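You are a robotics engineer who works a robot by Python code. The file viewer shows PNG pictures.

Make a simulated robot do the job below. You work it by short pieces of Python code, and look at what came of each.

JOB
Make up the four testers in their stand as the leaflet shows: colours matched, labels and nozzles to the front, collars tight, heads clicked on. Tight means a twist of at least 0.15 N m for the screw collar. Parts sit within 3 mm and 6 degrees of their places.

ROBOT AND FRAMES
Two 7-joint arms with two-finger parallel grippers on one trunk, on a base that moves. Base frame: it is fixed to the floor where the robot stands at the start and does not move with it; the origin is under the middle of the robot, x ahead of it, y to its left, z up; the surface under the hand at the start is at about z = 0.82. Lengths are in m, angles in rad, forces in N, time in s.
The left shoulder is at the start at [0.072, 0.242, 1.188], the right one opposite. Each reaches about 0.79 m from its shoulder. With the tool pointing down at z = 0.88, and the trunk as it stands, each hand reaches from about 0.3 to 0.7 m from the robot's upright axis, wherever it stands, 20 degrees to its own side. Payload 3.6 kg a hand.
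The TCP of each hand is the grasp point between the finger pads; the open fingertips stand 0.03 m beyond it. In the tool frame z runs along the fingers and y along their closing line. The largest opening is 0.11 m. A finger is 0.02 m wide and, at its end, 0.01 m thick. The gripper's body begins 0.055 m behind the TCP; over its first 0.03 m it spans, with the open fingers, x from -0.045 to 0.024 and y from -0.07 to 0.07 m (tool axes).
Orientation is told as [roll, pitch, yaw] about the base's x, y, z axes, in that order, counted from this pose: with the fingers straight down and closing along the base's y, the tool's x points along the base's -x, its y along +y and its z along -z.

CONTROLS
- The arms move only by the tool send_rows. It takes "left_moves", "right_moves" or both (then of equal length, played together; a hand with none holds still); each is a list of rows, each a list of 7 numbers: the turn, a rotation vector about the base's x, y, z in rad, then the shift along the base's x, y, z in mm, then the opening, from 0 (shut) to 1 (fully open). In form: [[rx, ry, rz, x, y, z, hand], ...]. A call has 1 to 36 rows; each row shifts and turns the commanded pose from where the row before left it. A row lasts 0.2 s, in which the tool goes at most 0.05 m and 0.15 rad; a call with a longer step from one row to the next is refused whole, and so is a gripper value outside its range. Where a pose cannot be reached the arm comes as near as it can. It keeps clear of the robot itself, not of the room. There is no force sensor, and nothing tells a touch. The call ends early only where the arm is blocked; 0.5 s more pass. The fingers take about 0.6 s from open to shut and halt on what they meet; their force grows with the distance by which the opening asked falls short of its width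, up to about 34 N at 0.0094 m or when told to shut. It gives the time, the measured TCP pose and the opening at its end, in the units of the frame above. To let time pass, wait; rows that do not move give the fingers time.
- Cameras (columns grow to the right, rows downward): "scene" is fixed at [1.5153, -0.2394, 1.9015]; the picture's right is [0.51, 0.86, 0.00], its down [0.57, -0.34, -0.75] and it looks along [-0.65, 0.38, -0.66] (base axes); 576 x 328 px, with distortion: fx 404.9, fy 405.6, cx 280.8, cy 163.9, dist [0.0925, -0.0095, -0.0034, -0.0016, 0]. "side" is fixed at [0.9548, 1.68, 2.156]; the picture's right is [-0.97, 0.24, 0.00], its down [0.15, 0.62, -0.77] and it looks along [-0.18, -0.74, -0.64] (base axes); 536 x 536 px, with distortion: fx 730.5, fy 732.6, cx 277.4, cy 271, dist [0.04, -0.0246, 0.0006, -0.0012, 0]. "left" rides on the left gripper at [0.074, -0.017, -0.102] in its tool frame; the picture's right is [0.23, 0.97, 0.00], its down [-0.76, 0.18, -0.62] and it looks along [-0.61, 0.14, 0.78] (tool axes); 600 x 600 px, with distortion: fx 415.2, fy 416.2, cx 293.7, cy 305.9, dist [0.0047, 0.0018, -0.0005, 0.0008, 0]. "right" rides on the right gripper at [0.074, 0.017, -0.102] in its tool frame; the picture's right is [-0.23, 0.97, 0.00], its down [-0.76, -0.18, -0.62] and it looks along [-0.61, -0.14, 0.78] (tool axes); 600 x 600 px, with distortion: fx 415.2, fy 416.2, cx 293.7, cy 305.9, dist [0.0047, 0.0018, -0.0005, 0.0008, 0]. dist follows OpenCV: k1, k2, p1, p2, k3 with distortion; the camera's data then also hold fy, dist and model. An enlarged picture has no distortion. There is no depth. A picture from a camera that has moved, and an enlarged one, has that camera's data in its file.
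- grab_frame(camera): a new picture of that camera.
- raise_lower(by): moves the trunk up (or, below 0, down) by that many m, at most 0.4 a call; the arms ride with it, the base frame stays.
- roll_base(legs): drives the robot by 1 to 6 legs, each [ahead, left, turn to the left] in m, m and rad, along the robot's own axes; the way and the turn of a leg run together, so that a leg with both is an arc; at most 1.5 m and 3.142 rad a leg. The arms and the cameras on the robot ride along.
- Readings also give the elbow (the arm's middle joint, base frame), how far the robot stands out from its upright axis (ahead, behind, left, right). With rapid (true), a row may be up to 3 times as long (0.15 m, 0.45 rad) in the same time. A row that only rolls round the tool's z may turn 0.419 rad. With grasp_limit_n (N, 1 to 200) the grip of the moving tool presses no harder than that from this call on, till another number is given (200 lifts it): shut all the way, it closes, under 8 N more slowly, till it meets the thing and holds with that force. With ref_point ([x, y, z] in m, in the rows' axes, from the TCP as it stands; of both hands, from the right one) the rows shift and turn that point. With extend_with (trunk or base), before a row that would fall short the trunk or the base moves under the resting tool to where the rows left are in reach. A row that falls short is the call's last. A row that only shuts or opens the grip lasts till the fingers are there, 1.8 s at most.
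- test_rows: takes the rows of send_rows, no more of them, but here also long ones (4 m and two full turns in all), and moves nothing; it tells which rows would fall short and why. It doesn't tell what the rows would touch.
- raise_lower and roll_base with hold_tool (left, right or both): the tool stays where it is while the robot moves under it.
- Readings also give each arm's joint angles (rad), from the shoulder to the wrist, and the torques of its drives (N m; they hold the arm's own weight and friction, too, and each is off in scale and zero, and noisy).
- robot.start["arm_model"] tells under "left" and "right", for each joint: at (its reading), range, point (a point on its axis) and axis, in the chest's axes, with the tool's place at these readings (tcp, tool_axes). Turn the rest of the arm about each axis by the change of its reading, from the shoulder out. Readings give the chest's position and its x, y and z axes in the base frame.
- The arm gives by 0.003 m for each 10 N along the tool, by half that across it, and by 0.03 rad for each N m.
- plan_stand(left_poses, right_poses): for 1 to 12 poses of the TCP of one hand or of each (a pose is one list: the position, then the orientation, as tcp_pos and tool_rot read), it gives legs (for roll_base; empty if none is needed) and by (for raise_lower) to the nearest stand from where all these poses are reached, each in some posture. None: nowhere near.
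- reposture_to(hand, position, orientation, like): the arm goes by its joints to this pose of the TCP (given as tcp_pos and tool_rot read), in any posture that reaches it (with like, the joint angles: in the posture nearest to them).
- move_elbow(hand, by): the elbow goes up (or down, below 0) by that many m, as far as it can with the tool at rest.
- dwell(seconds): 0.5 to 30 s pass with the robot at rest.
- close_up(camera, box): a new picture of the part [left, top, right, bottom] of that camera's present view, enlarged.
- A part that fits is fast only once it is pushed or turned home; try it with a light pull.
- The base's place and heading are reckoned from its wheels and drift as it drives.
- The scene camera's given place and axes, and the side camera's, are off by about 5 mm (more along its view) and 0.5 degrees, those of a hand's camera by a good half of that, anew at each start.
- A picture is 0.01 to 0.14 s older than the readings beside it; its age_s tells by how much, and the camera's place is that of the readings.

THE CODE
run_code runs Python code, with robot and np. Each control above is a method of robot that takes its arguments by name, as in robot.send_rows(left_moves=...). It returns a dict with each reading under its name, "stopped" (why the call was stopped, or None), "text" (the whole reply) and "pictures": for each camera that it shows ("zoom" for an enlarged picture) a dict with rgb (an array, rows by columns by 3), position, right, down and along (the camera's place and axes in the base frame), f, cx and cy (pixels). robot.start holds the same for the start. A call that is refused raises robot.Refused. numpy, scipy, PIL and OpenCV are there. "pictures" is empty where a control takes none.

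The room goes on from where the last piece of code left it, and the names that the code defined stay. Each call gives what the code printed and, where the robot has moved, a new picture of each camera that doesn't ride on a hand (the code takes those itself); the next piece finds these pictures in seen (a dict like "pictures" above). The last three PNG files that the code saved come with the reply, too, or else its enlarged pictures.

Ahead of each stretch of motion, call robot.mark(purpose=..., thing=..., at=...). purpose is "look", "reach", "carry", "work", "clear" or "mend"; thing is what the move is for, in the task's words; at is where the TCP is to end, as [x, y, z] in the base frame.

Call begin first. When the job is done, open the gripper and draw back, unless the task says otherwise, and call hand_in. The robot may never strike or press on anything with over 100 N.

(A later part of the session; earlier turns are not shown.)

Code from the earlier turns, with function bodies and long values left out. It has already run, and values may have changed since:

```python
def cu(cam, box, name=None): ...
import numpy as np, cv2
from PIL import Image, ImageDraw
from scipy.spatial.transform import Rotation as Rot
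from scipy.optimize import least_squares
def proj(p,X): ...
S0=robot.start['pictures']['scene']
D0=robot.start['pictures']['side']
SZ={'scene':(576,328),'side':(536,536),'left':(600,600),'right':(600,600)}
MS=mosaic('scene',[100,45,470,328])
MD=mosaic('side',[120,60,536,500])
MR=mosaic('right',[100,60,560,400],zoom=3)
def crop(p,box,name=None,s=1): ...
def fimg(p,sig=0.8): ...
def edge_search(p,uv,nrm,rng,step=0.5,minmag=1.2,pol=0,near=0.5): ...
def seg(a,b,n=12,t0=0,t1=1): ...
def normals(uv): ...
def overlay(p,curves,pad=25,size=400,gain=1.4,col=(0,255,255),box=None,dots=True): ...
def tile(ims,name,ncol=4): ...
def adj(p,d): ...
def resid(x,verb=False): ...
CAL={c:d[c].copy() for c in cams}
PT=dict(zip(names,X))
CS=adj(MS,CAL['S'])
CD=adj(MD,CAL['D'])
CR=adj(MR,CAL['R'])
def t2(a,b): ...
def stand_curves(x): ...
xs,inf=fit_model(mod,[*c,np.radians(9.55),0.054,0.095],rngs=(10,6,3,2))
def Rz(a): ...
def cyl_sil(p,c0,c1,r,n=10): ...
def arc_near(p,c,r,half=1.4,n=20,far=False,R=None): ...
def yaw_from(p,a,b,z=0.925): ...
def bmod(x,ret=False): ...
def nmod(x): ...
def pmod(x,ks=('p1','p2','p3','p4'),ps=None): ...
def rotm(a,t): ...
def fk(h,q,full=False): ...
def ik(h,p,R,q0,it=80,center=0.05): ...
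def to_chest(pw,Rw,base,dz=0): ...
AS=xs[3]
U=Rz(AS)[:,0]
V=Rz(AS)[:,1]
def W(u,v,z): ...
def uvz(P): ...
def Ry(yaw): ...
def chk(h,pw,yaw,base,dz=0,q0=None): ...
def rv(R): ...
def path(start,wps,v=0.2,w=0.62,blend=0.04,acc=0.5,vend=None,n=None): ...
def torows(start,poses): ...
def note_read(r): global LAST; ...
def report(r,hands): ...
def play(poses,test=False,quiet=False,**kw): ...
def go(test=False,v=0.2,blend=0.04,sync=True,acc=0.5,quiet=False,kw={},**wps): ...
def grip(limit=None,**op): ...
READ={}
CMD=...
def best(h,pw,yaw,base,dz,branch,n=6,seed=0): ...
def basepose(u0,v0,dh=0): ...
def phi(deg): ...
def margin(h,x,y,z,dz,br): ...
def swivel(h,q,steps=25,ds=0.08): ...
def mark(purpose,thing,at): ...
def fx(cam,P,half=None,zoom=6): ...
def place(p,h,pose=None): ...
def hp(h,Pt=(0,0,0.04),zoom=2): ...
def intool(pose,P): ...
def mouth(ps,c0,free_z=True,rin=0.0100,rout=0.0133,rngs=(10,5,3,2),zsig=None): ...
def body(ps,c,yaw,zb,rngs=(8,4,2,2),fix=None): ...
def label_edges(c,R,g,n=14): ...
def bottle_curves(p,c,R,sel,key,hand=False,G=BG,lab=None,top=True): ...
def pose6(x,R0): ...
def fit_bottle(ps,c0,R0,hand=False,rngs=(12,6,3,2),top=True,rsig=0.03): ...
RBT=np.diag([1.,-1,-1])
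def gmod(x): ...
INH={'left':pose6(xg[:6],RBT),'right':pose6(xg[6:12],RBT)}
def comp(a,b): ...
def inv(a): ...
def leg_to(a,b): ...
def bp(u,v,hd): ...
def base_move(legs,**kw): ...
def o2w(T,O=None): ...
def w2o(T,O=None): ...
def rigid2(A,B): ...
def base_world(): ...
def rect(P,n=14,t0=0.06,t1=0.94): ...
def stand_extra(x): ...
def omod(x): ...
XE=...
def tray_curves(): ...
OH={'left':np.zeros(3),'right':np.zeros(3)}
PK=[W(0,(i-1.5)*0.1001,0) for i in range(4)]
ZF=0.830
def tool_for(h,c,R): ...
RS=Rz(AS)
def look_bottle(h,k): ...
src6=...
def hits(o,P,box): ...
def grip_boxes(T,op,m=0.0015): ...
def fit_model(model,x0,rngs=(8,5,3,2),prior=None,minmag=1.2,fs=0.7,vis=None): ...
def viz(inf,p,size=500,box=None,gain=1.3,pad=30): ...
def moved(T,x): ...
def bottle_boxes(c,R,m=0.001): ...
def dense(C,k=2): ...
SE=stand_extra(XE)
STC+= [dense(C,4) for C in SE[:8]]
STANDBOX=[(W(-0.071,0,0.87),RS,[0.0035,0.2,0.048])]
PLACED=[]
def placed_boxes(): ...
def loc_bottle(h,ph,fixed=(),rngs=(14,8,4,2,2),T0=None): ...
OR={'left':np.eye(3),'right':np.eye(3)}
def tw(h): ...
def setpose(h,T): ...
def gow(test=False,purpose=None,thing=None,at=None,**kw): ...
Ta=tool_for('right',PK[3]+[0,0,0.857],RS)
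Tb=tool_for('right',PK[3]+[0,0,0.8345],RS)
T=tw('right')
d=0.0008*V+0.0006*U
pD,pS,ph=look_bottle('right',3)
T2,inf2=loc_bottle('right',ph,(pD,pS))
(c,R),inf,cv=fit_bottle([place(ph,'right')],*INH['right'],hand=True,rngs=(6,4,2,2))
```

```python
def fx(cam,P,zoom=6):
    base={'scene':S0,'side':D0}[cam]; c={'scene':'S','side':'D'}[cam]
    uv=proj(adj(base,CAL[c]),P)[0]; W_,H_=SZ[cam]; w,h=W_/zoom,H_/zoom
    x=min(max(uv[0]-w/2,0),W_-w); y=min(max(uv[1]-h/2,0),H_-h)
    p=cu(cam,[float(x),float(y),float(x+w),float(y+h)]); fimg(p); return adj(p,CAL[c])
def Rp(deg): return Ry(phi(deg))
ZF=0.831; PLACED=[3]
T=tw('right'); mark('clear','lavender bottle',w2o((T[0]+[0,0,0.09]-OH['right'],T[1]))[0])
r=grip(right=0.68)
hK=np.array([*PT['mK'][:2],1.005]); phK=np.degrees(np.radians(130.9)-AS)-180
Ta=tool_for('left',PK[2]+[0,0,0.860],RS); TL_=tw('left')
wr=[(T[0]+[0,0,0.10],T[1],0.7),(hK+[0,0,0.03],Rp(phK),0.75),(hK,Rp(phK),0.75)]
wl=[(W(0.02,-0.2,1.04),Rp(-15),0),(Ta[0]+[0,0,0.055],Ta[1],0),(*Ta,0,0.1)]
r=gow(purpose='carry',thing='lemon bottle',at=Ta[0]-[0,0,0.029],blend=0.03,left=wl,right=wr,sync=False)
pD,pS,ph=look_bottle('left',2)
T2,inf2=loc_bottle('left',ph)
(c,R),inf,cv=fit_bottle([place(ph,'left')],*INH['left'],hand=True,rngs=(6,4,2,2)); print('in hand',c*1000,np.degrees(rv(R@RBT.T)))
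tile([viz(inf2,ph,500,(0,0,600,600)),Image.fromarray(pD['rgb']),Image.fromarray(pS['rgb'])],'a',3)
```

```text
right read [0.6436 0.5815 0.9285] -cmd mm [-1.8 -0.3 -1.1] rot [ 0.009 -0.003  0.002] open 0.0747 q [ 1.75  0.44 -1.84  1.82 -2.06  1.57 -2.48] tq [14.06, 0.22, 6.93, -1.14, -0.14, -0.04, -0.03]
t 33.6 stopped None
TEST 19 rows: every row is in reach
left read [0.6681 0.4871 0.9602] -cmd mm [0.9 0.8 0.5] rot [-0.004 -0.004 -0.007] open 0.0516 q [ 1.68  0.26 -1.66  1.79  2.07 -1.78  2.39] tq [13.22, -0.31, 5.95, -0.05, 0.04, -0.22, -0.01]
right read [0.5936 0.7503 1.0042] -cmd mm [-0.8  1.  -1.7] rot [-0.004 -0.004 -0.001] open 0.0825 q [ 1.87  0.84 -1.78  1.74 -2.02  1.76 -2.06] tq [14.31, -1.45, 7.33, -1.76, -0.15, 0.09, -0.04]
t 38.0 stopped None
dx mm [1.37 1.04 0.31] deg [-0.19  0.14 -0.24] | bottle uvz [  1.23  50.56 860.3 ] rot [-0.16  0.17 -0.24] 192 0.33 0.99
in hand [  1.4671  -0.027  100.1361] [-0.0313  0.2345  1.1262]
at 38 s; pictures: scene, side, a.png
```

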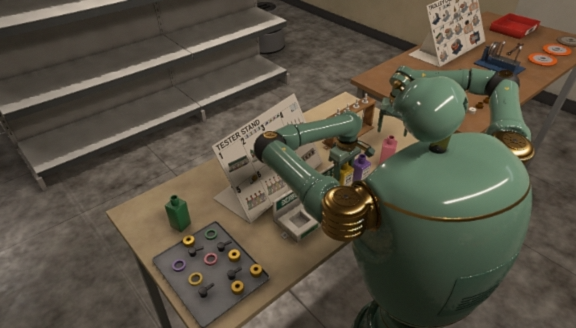

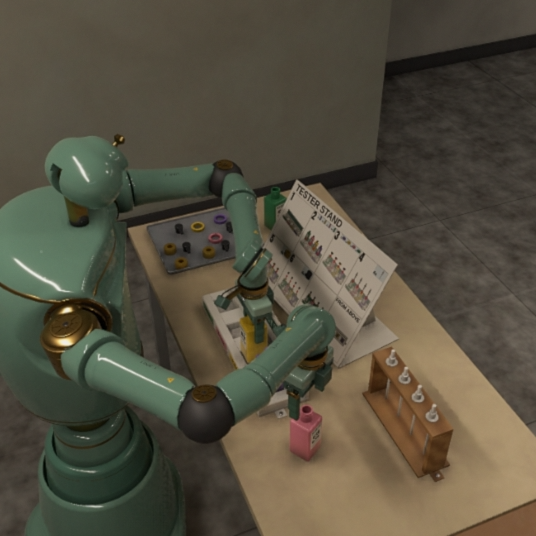

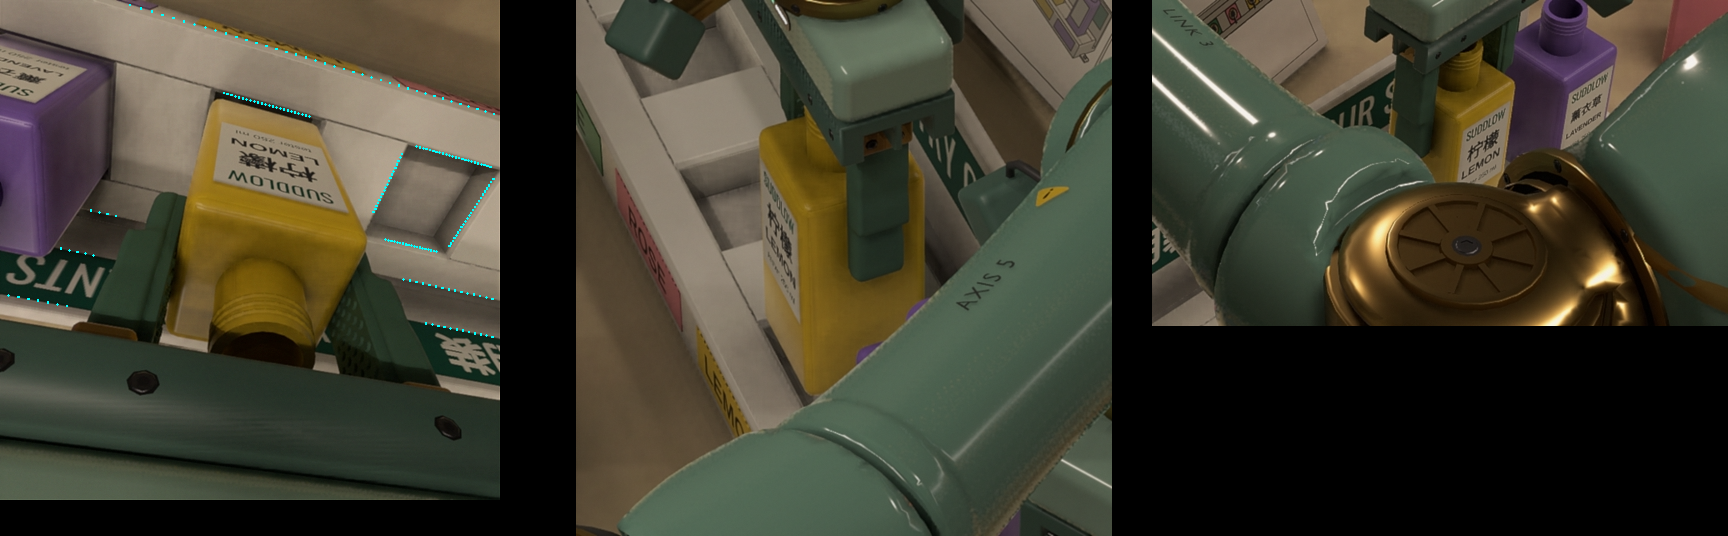

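```python
T2,inf2=loc_bottle('left',ph,(pD,pS)); setpose('left',T2)
def see_bottle(h,c0,yaw,rngs=(20,10,5,3,2)):
    T=tw(h); p=place(hp(h,intool(T,np.array(c0)+[0,0,0.09]),1.8),h,T); sel={}; gb=grip_boxes(T,LAST[h+'_opening'])
    def mod(x):
        c,R=pose6(x,Rz(yaw)); return [(p,C,gb) for C in bottle_curves(p,c,R,sel,0)]
    x,inf=fit_model(mod,[*c0,0,0,0],rngs=rngs,prior=lambda x:np.r_[x[3:5]/0.004,(x[2]-c0[2])/0.003])
    c,R=pose6(x,Rz(yaw)); print('seen-expected mm',np.round((c-c0)*1000,2),'rot',np.round(np.degrees(x[3:]),2),inf['med'],inf['inl']); return c,R,inf,p
c,R,inf,p=see_bottle('right',np.array([*PT['mK'][:2],0.82]),np.radians(130.9))
tile([viz(inf,p,500)],'a')
```

```text
dx mm [0.74 1.96 0.16] deg [-0.49 -0.1  -0.07] | bottle uvz [  1.07  51.   860.17] rot [-0.5  -0.01 -0.07] 394 0.3 0.92
seen-expected mm [-0.15  3.32 -0.19] rot [ 0.47  0.23 -0.  ] 0.37 0.97
at 38 s; pictures: a.png
```

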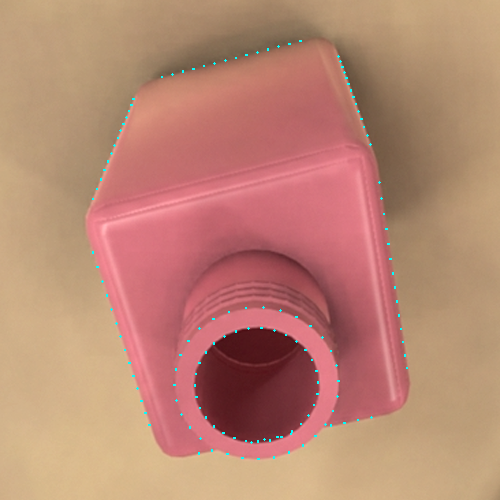

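```python
cK0=np.array([*PT['mK'][:2],0.82]); D=comp((cK0,Rz(np.radians(130.9))),inv((c,R))); setpose('right',comp(D,tw('right')))
Ta=tool_for('left',PK[2]+[0,0,0.856],RS); Tb=tool_for('left',PK[2]+[0,0,0.830],RS)
gK=cK0+[0,0,0.102]
r=gow(test=None,blend=0.003,left=[(*Ta,0,0.03),(*Tb,0,0.03)],right=[(gK+[0,0,0.06],Rp(phK),0.75,0.1),(gK,Rp(phK),0.7,0.1)])
pD,pS,ph=look_bottle('left',2)
T2,inf2=loc_bottle('left',ph,(pD,))
(c,R),inf,cv=fit_bottle([place(ph,'left')],*INH['left'],hand=True,rngs=(6,4,2,2)); print('in hand',c*1000,np.degrees(rv(R@RBT.T)))
pr=hp('right',(0,0,0),1.6)
tile([viz(inf2,ph,500,(0,0,600,600)),Image.fromarray(pD['rgb']),Image.fromarray(pr['rgb']).resize((500,500))],'a',3)
```

```text
left read [0.6674 0.486  0.9308] -cmd mm [0.8 1.7 1.3] rot [-0.003 -0.003  0.002] open 0.0516 q [ 1.61  0.26 -1.69  1.78  1.98 -1.74  2.36] tq [11.63, -1.11, 5.08, -0.12, -0.19, -0.14, 0.0]
right read [0.5936 0.752  0.9237] -cmd mm [-1.3  0.8  1. ] rot [-0.001 -0.008 -0.005] open 0.0778 q [ 1.7   0.82 -1.8   1.7  -2.08  1.59 -1.98] tq [14.34, 0.18, 7.14, -0.66, -0.17, -0.02, -0.04]
t 39.6 stopped None
dx mm [-0.57 -0.12  0.36] deg [-0.13  0.05  0.45] | bottle uvz [ -0.7   49.83 830.36] rot [-0.12  0.07  0.45] 238 0.26 0.94
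in hand [  1.8851  -0.1541 100.3838] [0.0478 0.5036 1.1801]
at 40 s; pictures: scene, side, a.png
```

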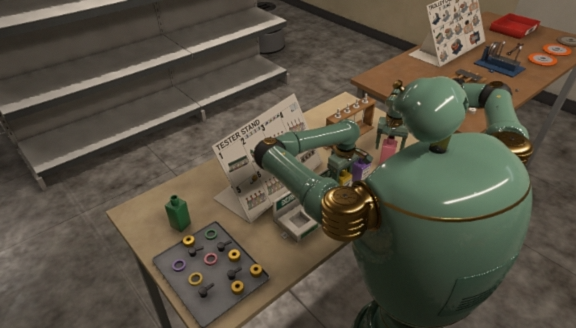

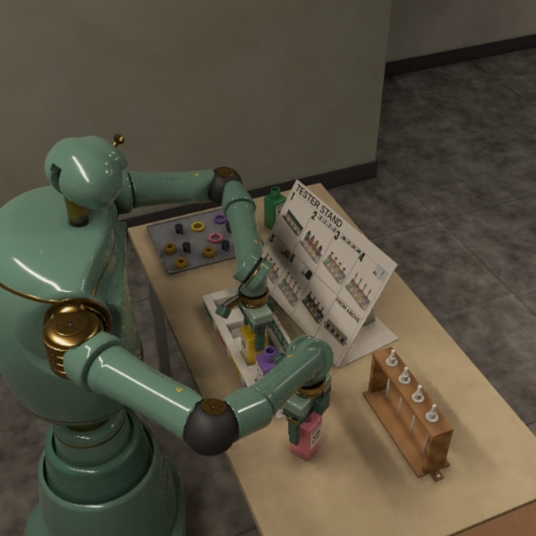

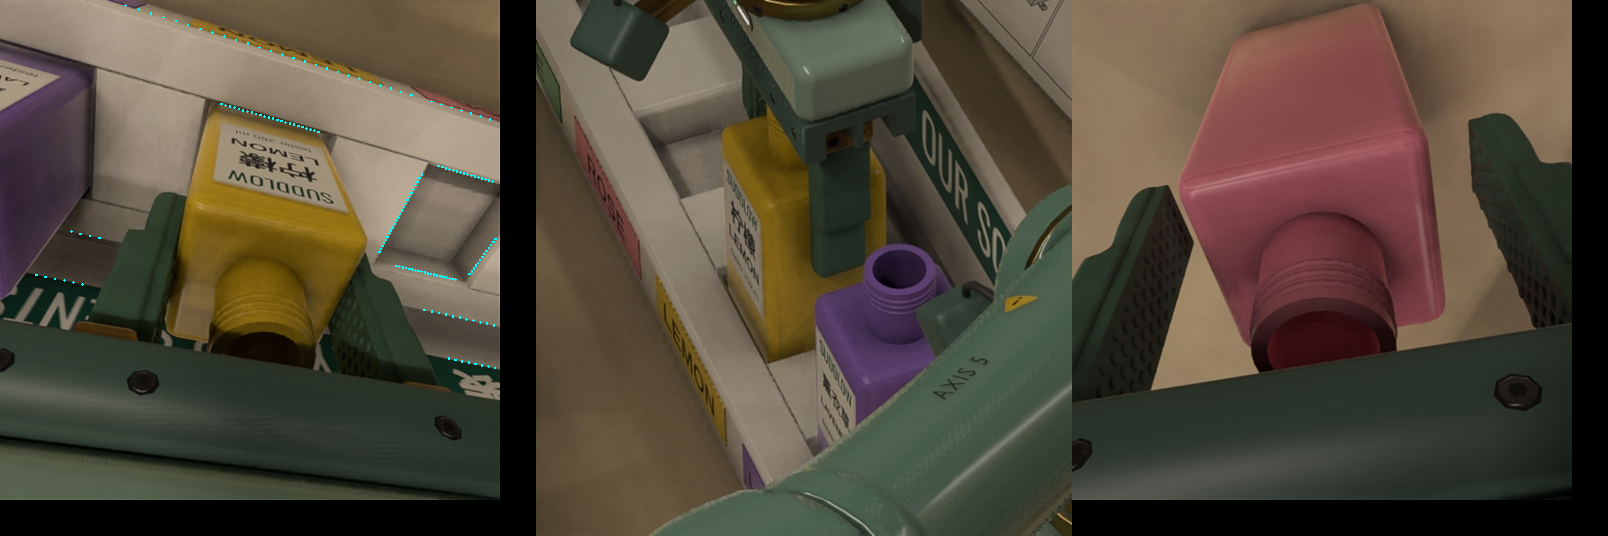

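```python
PLACED=[2,3]
mark('clear','lemon bottle',w2o((tw('left')[0]+[0,0,0.09],np.eye(3)))[0])
r=grip(left=0.68,right=0)
RB2=RBT@Rz(np.pi)
pr=place(hp('right',(0,0,0),1.6),'right')
(c,R),inf,cv=fit_bottle([pr],[0,0,0.102],RB2,hand=True,rngs=(12,6,4,2,2),rsig=0.01); print('in hand',c*1000,np.degrees(rv(R@RB2.T)),inf['med'],inf['inl']); INH['right']=(c,R)
cG0=np.array([*PT['mG'][:2],0.82]); phG=116.3-np.degrees(AS)-90; hG=cG0+[0,0,0.182]
T=tw('left'); Tr=tw('right'); Ta=tool_for('right',PK[1]+[0,0,0.860],RS)
wl=[(T[0]+[0,0,0.10],T[1],0.7),(W(-0.06,-0.38,1.03),Rp(phG),0.75),(hG,Rp(phG),0.75)]
wr=[(Tr[0]+[0,0,0.165],Rp(phK-25),0,0.15),(Ta[0]+[0,0,0.125],Rp(-180),0),(*Ta,0,0.1)]
print(np.degrees(rv(Ta[1]@Rp(-180).T)))
gow(test=True,blend=0.025,left=wl+[(hG-[0,0,0.08],Rp(phG),0.7)],right=wr,sync=False)
tile([overlay(pr,[C for _,C in cv],size=450)],'a')
```

```text
left read [0.6673 0.4866 0.9289] -cmd mm [ 0.7  2.3 -0.6] rot [-0.004 -0.003  0.001] open 0.0743 q [ 1.61  0.26 -1.69  1.78  1.98 -1.74  2.36] tq [12.67, -0.84, 5.83, 0.24, 0.01, -0.17, -0.03]
right read [0.5931 0.7518 0.9237] -cmd mm [-1.8  0.6  1. ] rot [ 0.    -0.009 -0.005] open 0.0517 q [ 1.7   0.82 -1.8   1.7  -2.08  1.59 -1.98] tq [14.12, -0.33, 6.67, -0.88, -0.23, 0.0, -0.03]
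t 41.1 stopped None
in hand [  0.0498   0.24   102.9887] [-0.2435 -0.2889 -0.229 ] 0.34 0.82
[-0.288   0.2446 -0.229 ]
TEST 27 rows: every row is in reach
at 41 s; pictures: scene, side, a.png
```

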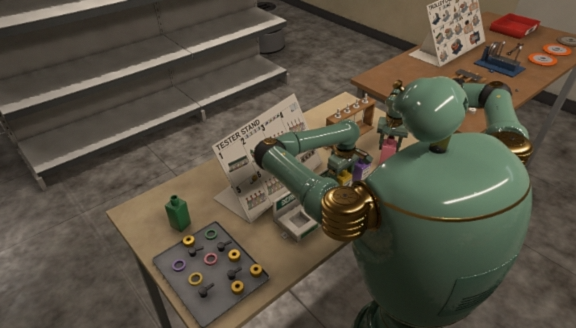

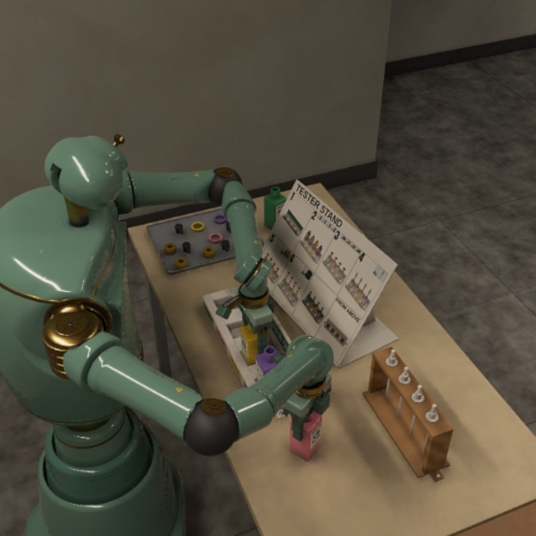

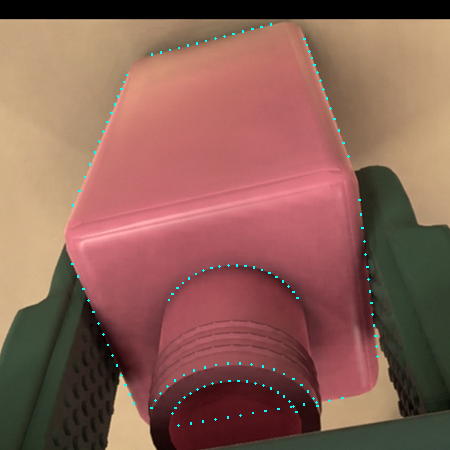

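```python
r=gow(test=None,purpose='carry',thing='rose bottle',at=Ta[0]-[0,0,0.029],blend=0.025,right=wr,left=wl,sync=False)
pD,pS,ph=look_bottle('right',1)
T2,inf2=loc_bottle('right',ph)
(c,R),inf,cv=fit_bottle([place(ph,'right')],*INH['right'],hand=True,rngs=(6,4,2,2),rsig=0.01); print('in hand',c*1000,np.degrees(rv(R@RB2.T)))
cg,Rg,infg,pg=see_bottle('left',cG0,np.radians(116.3))
tile([viz(inf2,ph,500,(0,0,600,600)),Image.fromarray(pD['rgb']),viz(infg,pg,500)],'a',3)
```

```text
left read [ 0.5278 -0.0674  1.0006] -cmd mm [ 1.6  0.6 -1.2] rot [ 0.004 -0.001 -0.002] open 0.0822 q [ 1.7   1.02 -1.54  0.86  2.18 -1.92  1.02] tq [12.42, -0.2, 4.23, -0.12, 0.0, -0.22, 0.02]
right read [0.6959 0.3899 0.9643] -cmd mm [1.9 1.1 0.6] rot [-0.     0.002  0.002] open 0.0517 q [ 1.54 -0.09 -1.51  1.55 -2.42  2.01  0.69] tq [14.64, -1.85, 7.39, -0.2, -0.19, 0.06, -0.06]
t 47.5 stopped None
dx mm [ 2.98 -0.42  2.06] deg [0.01 0.3  0.12] | bottle uvz [  2.34 -50.85 862.06] rot [0.06 0.29 0.12] 215 0.19 0.97
in hand [  0.2013   0.284  103.339 ] [-0.2713 -0.0772 -0.3505]
seen-expected mm [-2.24 -0.26  0.77] rot [-0.39 -0.    0.43] 0.39 0.85
at 48 s; pictures: scene, side, a.png
```

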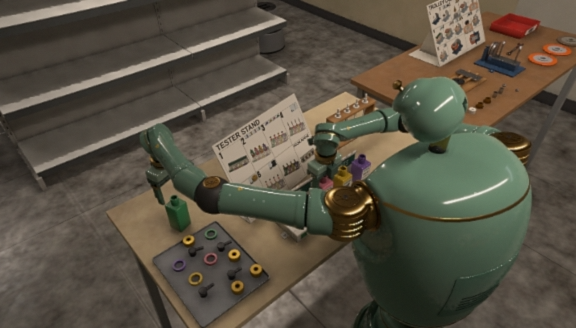

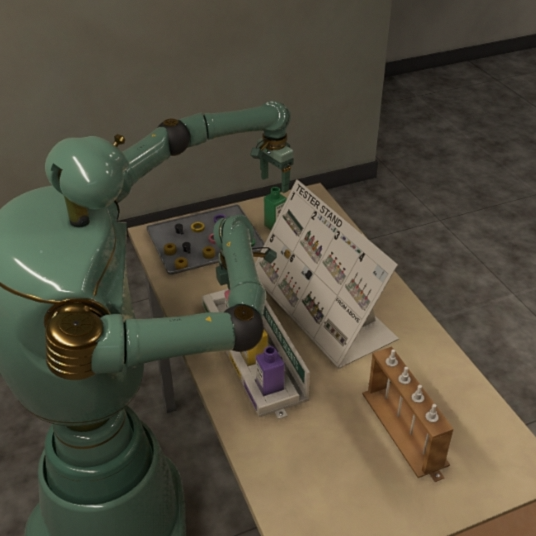

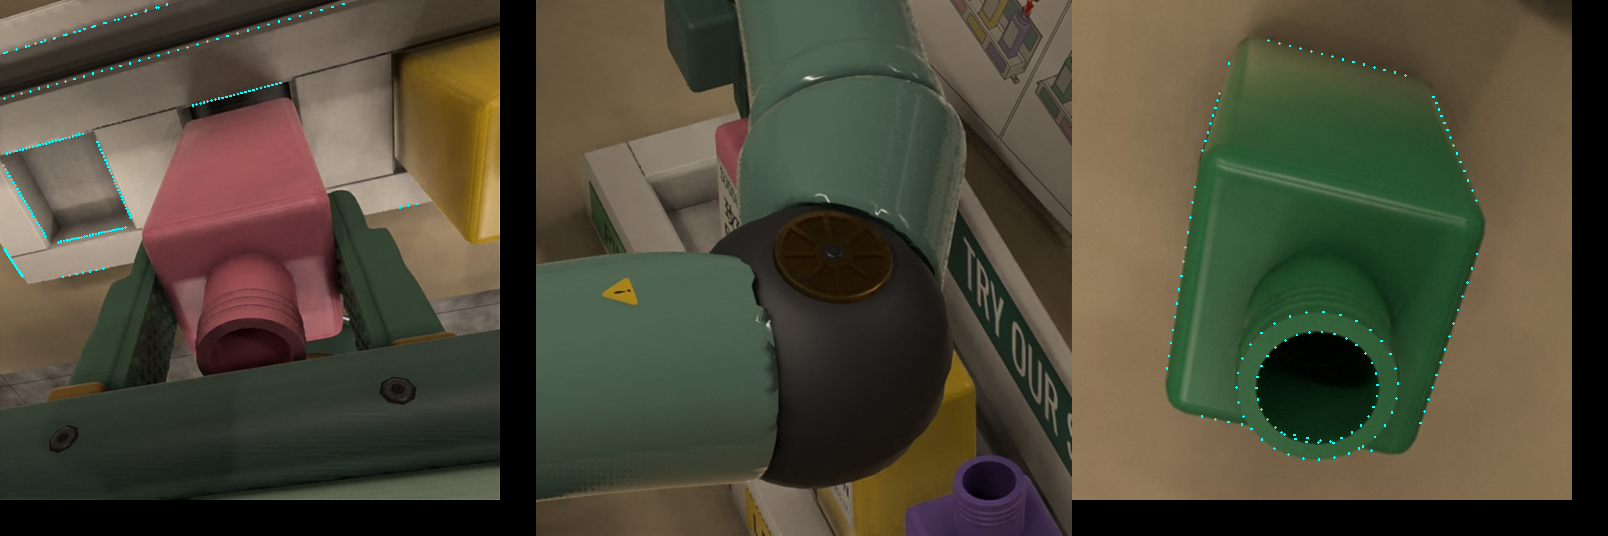

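```python
INH['right']=(c,R); setpose('right',T2)
D=comp((cG0,Rz(np.radians(116.3))),inv((cg,Rg))); setpose('left',comp(D,tw('left')))
Ta=tool_for('right',PK[1]+[0,0,0.856],RS); Tb=tool_for('right',PK[1]+[0,0,0.8295],RS)
gG=cG0+[0,0,0.102]
r=gow(test=None,blend=0.003,right=[(*Ta,0,0.03),(*Tb,0,0.03)],left=[(gG+[0,0,0.06],Rp(phG),0.75,0.1),(gG,Rp(phG),0.7,0.1)])
ph=cu('right',[50,0,550,500])
T2,inf2=loc_bottle('right',ph)
(c,R),inf,cv=fit_bottle([place(ph,'right')],*INH['right'],hand=True,rngs=(6,4,2,2),rsig=0.01); print('in hand',c*1000,np.degrees(rv(R@RB2.T)))
pl=hp('left',(0,0,0),1.6)
tile([viz(inf2,ph,500,(0,0,600,600)),Image.fromarray(pl['rgb']).resize((500,500))],'a',3)
```

```text
left read [ 0.5261 -0.0682  0.923 ] -cmd mm [ 2.2 -1.   0.4] rot [ 0.004 -0.002  0.003] open 0.0769 q [ 1.52  0.98 -1.52  0.78  2.1  -1.71  0.91] tq [12.41, 1.29, 3.94, -0.18, -0.03, -0.19, 0.03]
right read [0.6911 0.3901 0.9333] -cmd mm [0.4 1.1 1.8] rot [-0.001 -0.005  0.002] open 0.0517 q [ 1.48 -0.09 -1.54  1.51 -2.44  1.96  0.69] tq [15.15, -1.34, 6.77, -0.95, -0.98, -0.43, 0.01]
t 49.3 stopped None
dx mm [ 3.77 -4.81 -8.06] deg [ 0.42  0.16 -0.34] | bottle uvz [  2.77 -54.62 821.44] rot [ 0.44  0.09 -0.34] 134 0.33 0.79
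in hand [  0.7807   0.3855 103.4574] [-0.3382  0.2071 -0.3523]
at 49 s; pictures: scene, side, a.png
```

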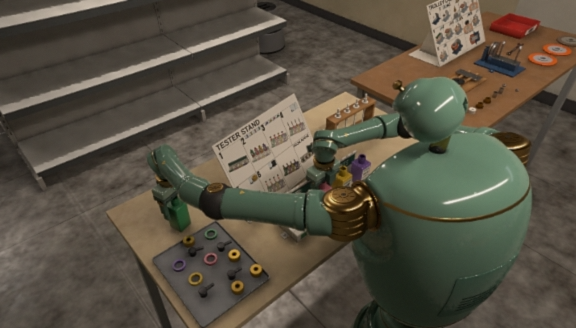

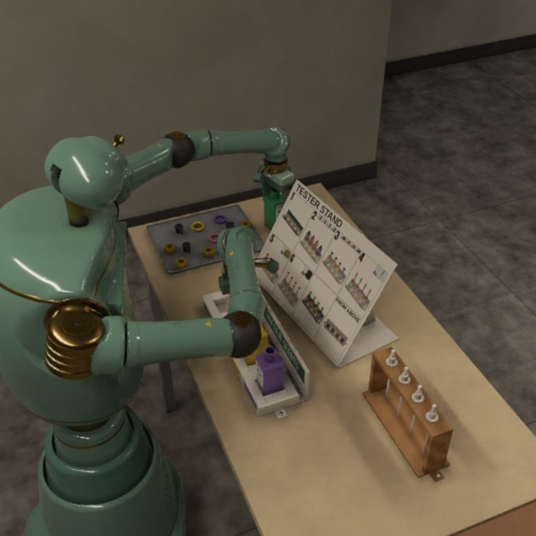

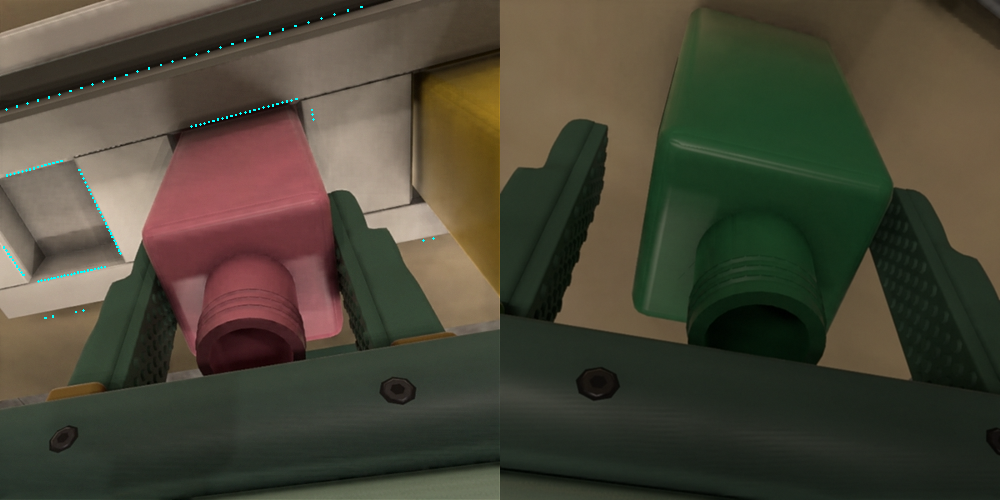

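```python
T0=tw('right'); T0=(T0[0]+[-0.0015,0,0.0012],T0[1])
T2,inf2=loc_bottle('right',ph,rngs=(4,3,2,2),T0=T0); cb=comp(T2,INH['right'])[0]
if abs(cb[2]-0.831)<0.002:
    mark('clear','rose bottle',w2o((tw('right')[0]+[0,0,0.09],np.eye(3)))[0])
    r=grip(right=0.68,left=0); PLACED=[1,2,3]
    RB3=Rp(phG).T@Rz(np.radians(116.3))
    pl=place(hp('left',(0,0,0),1.6),'left')
    (c,R),inf,cv=fit_bottle([pl],[0,0,0.102],RB3,hand=True,rngs=(12,6,4,2,2),rsig=0.01); print('in hand',c*1000,np.degrees(rv(R@RB3.T)),inf['med'],inf['inl']); INH['left']=(c,R)
    T=tw('right'); Tl=tw('left'); Ta=tool_for('left',PK[0]+[0,0,0.860],RS); print(np.degrees(rv(Ta[1]@Rp(-90).T)))
    wr=[(T[0]+[0,0,0.105],T[1],0.68),(W(0.02,0.25,1.05),Rp(-120),0.45),(W(0.17,0.52,1.06),Rp(-75),0.3)]
    wl=[(Tl[0]+[0,0,0.09],Tl[1],0,0.15),(W(-0.02,-0.36,1.04),Rp(-50),0),(Ta[0]+[0,0,0.075],Ta[1],0),(*Ta,0,0.1)]
    gow(test=True,blend=0.025,left=wl,right=wr,sync=False)
    tile([viz(inf2,ph,450,(0,0,600,600)),overlay(pl,[C for _,C in cv],size=450)],'a')
```

```text
dx mm [ 0.19 -0.23 -0.17] deg [-0.03 -0.56  0.04] | bottle uvz [ -0.34 -50.28 830.53] rot [-0.12 -0.55  0.04] 136 0.33 0.93
right read [0.6893 0.3899 0.9326] -cmd mm [-1.4  0.9  1.1] rot [ 0.004  0.004 -0.005] open 0.0742 q [ 1.48 -0.09 -1.55  1.5  -2.44  1.96  0.7 ] tq [13.9, -2.22, 7.2, 0.27, -0.15, -0.02, -0.02]
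left read [ 0.5257 -0.0668  0.9249] -cmd mm [1.8 0.4 2.3] rot [-0.005  0.002  0.005] open 0.0515 q [ 1.52  0.98 -1.52  0.8   2.09 -1.71  0.92] tq [11.28, 1.43, 3.69, -0.61, -0.08, -0.31, -0.06]
t 50.9 stopped None
in hand [  0.7125   0.1061 104.0535] [-0.0886  0.2181  0.3889] 0.64 0.66
[ 0.2297 -0.0513  0.3889]
TEST 24 rows: every row is in reach
at 51 s; pictures: scene, side, a.png
```

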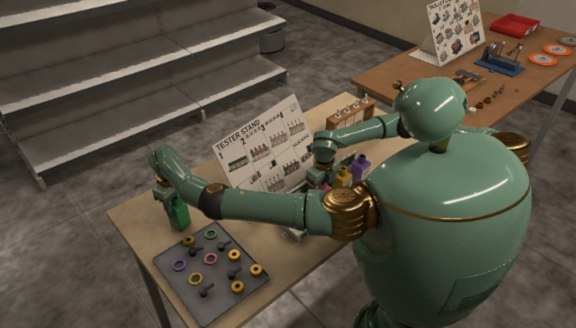

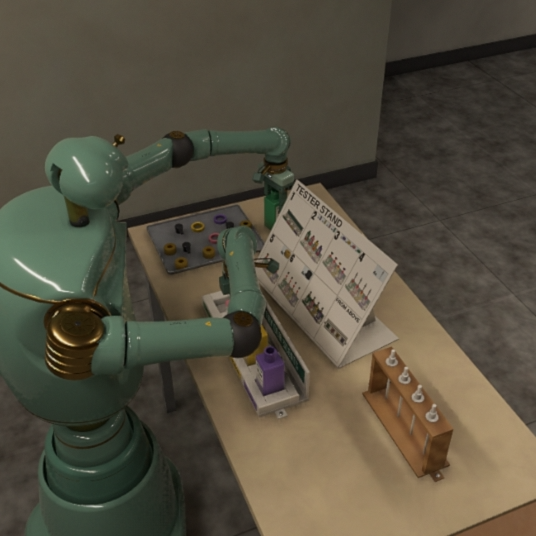

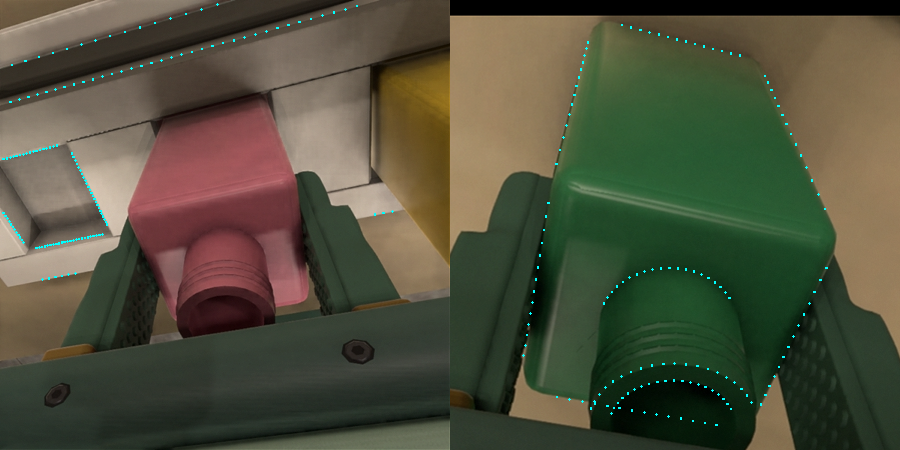

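```python
r=gow(test=None,purpose='carry',thing='pine bottle',at=Ta[0]-[0,0,0.029],blend=0.025,left=wl,right=wr,sync=False)
pD,pS,ph=look_bottle('left',0)
(c,R),inf,cv=fit_bottle([place(ph,'left')],*INH['left'],hand=True,rngs=(6,4,2,2),rsig=0.01); print('in hand',c*1000,np.degrees(rv(R@RB3.T)),inf['med'],inf['inl']); INH['left']=(c,R)
def tw_read(h): T=o2w(READ[h]); return T
T1,inf1=loc_bottle('left',ph,rngs=(8,4,2,2))
T2,inf2=loc_bottle('left',ph,(pD,),rngs=(8,4,2,2))
tile([viz(inf2,ph,500,(0,0,600,600)),viz(inf2,pD,500,pad=80)],'a',3)
```

```text
left read [0.714  0.2946 0.9667] -cmd mm [1.2 3.2 2. ] rot [-0.002 -0.002  0.003] open 0.0515 q [ 1.57  0.94 -1.53  2.3   2.07 -1.9   0.69] tq [9.34, -0.48, 5.29, 0.12, -0.03, -0.16, -0.06]
right read [0.7225 0.984  1.0599] -cmd mm [1.6 1.2 1.3] rot [-0.002 -0.004 -0.005] open 0.0338 q [ 2.08  1.55 -1.75  1.87 -2.27  2.18 -2.54] tq [7.08, -6.01, 6.96, -1.5, -0.14, 0.04, -0.03]
t 56.1 stopped None
in hand [  1.2687  -0.4089 103.5583] [0.1166 0.2282 0.3563] 0.41 0.78
dx mm [-0.74  0.82  2.46] deg [-0.03 -0.08 -1.15] | bottle uvz [   0.04 -149.85  862.95] rot [-0.05 -0.28 -1.12] 200 0.27 0.67
dx mm [-2.41  1.36  0.55] deg [-0.16 -0.48 -0.92] | bottle uvz [  -0.84 -149.42  861.05] rot [-0.25 -0.66 -0.89] 288 0.53 0.68
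at 56 s; pictures: scene, side, a.png
```

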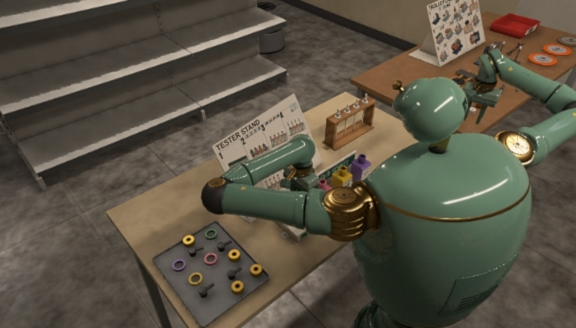

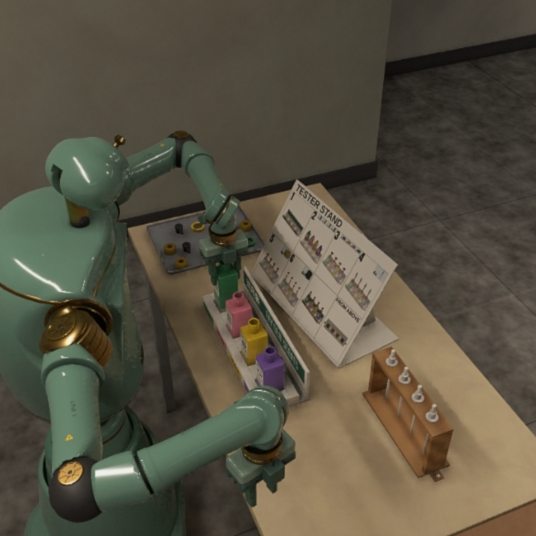

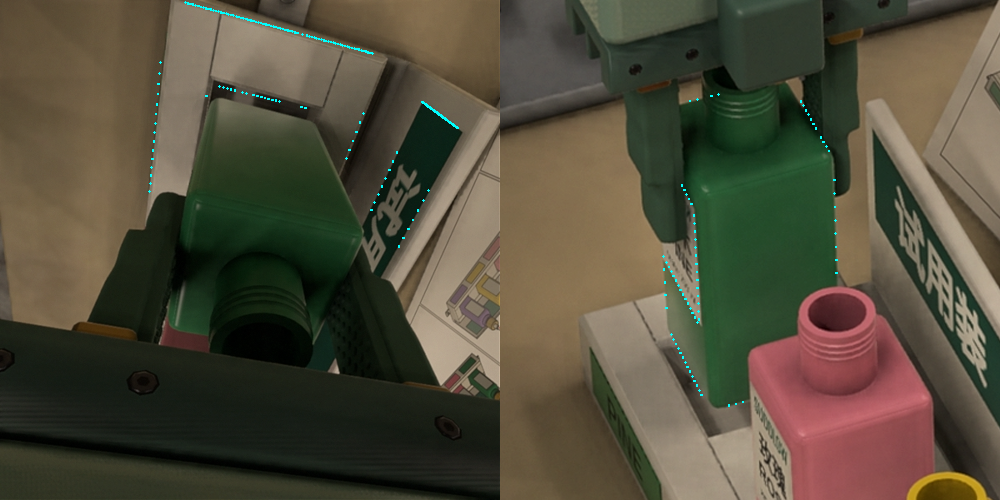

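```python
import io, contextlib
def multi(fn,starts):
    best=None
    for s0 in starts:
        with contextlib.redirect_stdout(io.StringIO()) as f: out=fn(s0)
        sc=out[1]['inl']*out[1]['n']; print(round(sc),f.getvalue().strip())
        if best is None or sc>best[0]: best=(sc,out)
    return best[1]
T0=tw('left')
T2,inf2=multi(lambda d:loc_bottle('left',ph,(pD,),rngs=(8,5,3,2,2),T0=(T0[0]+np.array(d)/1000,T0[1])),[(-0.4,2.6,2),(0,5,2),(2,4,1),(-2,4,1)])
tile([viz(inf2,ph,600,(0,0,600,600)),viz(inf2,pD,500,pad=80)],'a',3)
```

```text
263 dx mm [-0.76 -0.05  1.03] deg [0.49 0.24 1.4 ] | bottle uvz [  -0.48 -147.04  863.52] rot [ 0.52 -0.05  1.44] 286 0.32 0.92
263 dx mm [-1.16 -2.45  1.03] deg [0.49 0.24 1.4 ] | bottle uvz [  -0.48 -147.04  863.52] rot [ 0.52 -0.05  1.44] 286 0.32 0.92
192 dx mm [-3.07 -0.98 -2.6 ] deg [0.34 0.13 1.75] | bottle uvz [  -0.16 -146.88  858.89] rot [ 0.35 -0.13  1.78] 263 0.36 0.73
263 dx mm [ 0.84 -1.45  2.01] deg [0.49 0.24 1.4 ] | bottle uvz [  -0.48 -147.03  863.5 ] rot [ 0.52 -0.05  1.43] 286 0.33 0.92
at 56 s; pictures: a.png
```

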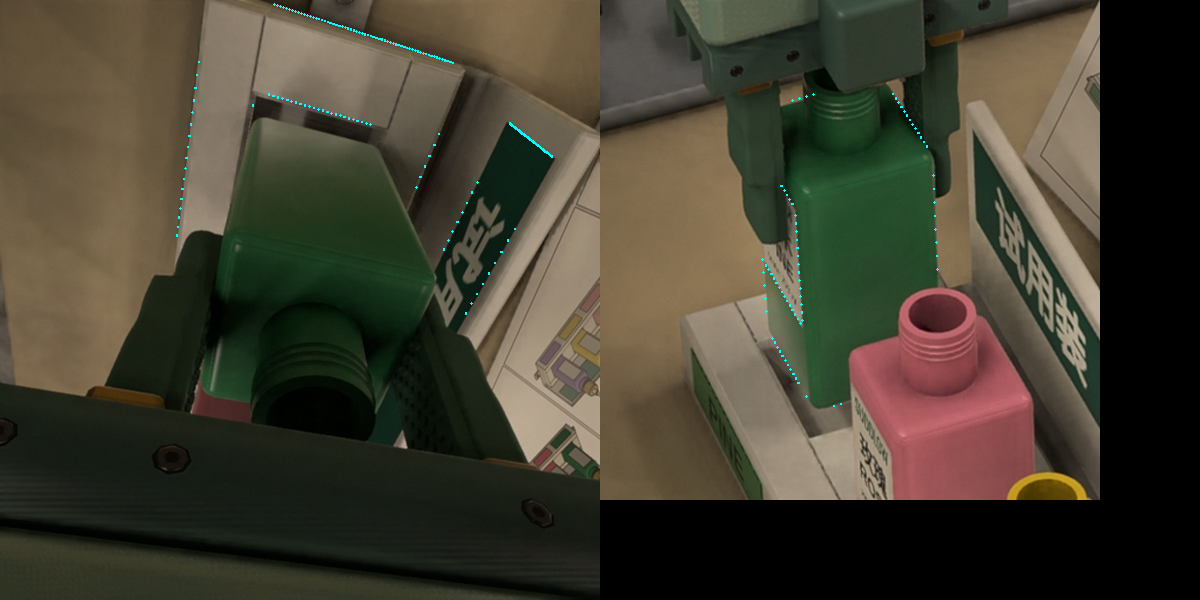

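```python
setpose('left',T2); e0=READ['left'][0]-CMD['left'][0]
Ta=tool_for('left',PK[0]+[0,0,0.857],RS); Tb=tool_for('left',PK[0]+[0,0,0.8295],RS)
r=gow(test=None,blend=0.003,v=0.03,left=[(*Ta,0),(*Tb,0)])
pD,pS,ph=look_bottle('left',0); T0=tw('left')
T2,inf2=multi(lambda d:loc_bottle('left',ph,(pD,),rngs=(6,4,2,2),T0=(T0[0]+np.array(d)/1000,T0[1])),[(0,0,1),(0,0,3)])
(c,R),inf,cv=fit_bottle([place(ph,'left')],*INH['left'],hand=True,rngs=(6,4,2,2),rsig=0.01); print('in hand',c*1000,np.degrees(rv(R@RB3.T)),inf['med'],inf['inl'])
tile([viz(inf2,ph,450,(0,0,600,600)),viz(inf2,pD,450,pad=80)],'a',3)
```

```text
left read [0.7167 0.2926 0.9332] -cmd mm [2.8 3.2 2.6] rot [0.004 0.005 0.002] open 0.0515 q [ 1.48  0.94 -1.55  2.29  1.94 -1.86  0.64] tq [7.05, 0.36, 3.46, 0.74, 0.22, -0.17, -0.04]
t 57.6 stopped None
213 dx mm [0.76 0.85 0.06] deg [0.07 0.23 0.45] | bottle uvz [   0.51 -149.25  830.56] rot [0.11 0.21 0.45] 263 0.36 0.81
214 dx mm [ 0.79  0.86 -1.91] deg [0.06 0.24 0.45] | bottle uvz [   0.52 -149.25  830.59] rot [0.1  0.23 0.45] 264 0.33 0.81
in hand [  1.9615  -0.8141 104.074 ] [0.3534 0.6978 0.5838] 0.55 0.8
at 58 s; pictures: scene, side, a.png
```

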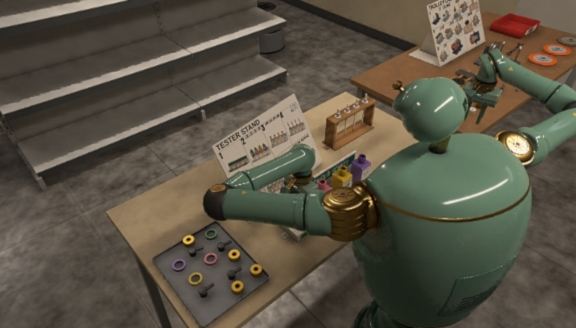

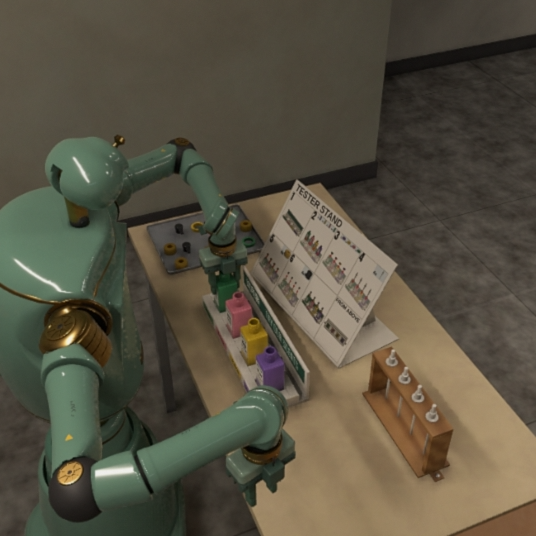

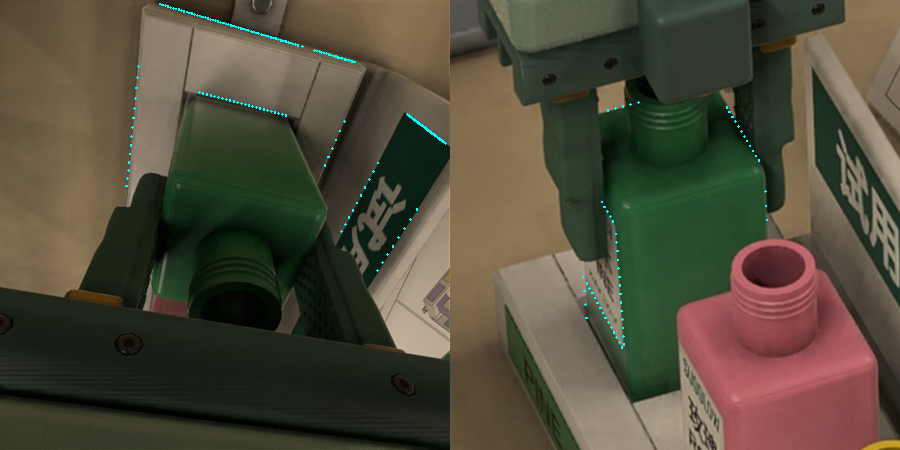

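```python
setpose('left',T2)
def hmod(x):
    out=[]
    for k in('rP','rY','rK','rG'):
        for p in(CS,CD,CR): out+=[(p,arc_near(p,[*PT[k][:2],x[0]],0.0201,1.2))]
    for k in('c1','c2','c4'):
        for p in(CS,CD): out+=[(p,arc_near(p,[*PT[k][:2],x[1]],x[2],1.1))]+[(p,C) for C in cyl_sil(p,[*PT[k][:2],0.826],[*PT[k][:2],0.841],x[2])]
    return out
x,inf=fit_model(hmod,[0.8235,0.8235,0.0175],rngs=(6,3,2)); print('ring bottom, collar bottom, collar r',x,inf['med'],inf['inl'])
H0={'h1':((326,735),(328,492),(698,757)),'h2':((428,713),(315,546),(873,769)),'h3':((466,812),(198,553),None),'h4':((366,874),(176,498),None)}
N0={'h1':((366,722),(329,510)),'h2':((465,702),(321,567)),'h3':((502,795),(206,572)),'h4':((404,852),(185,516))}
for k,(a,b,c_) in H0.items():
    P,e=t2(a,b); Q,e2=t2(*N0[k]); print(k,uvz(P),e,uvz(Q),e2,np.degrees(np.arctan2(*(Q-P)[1::-1])-AS),np.linalg.norm((Q-P)[:2])); PT[k]=P; PT['n'+k[1]]=Q
tile([crop(MS,(500,1150,800,1300),s=3),crop(MD,(320,1060,480,1200),s=3),crop(MR,(660,700,960,810),s=3)],'a',2)
```

```text
ring bottom, collar bottom, collar r [0.8243 0.8242 0.0181] 0.16 0.98
h1 [-0.133  -0.488   0.8419] [np.float64(0.3), np.float64(0.3)] [-0.1211 -0.4545  0.8449] [np.float64(1.4), np.float64(1.4)] 70.3869061121118 0.0355586733841459
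h2 [-0.0908 -0.4072  0.8447] [np.float64(0.7), np.float64(0.7)] [-0.0832 -0.3743  0.843 ] [np.float64(1.6), np.float64(1.6)] 77.07236157152624 0.03373375095176222
h3 [ 0.0168 -0.4412  0.8444] [np.float64(1.2), np.float64(1.2)] [ 0.0207 -0.4084  0.8445] [np.float64(0.8), np.float64(0.8)] 83.20938357181282 0.033049404807494374
h4 [ 0.0104 -0.5361  0.8432] [np.float64(0.4), np.float64(0.4)] [ 0.0126 -0.5018  0.8442] [np.float64(0.8), np.float64(0.8)] 86.37573089145599 0.03437895025277996
at 58 s; pictures: a.png
```

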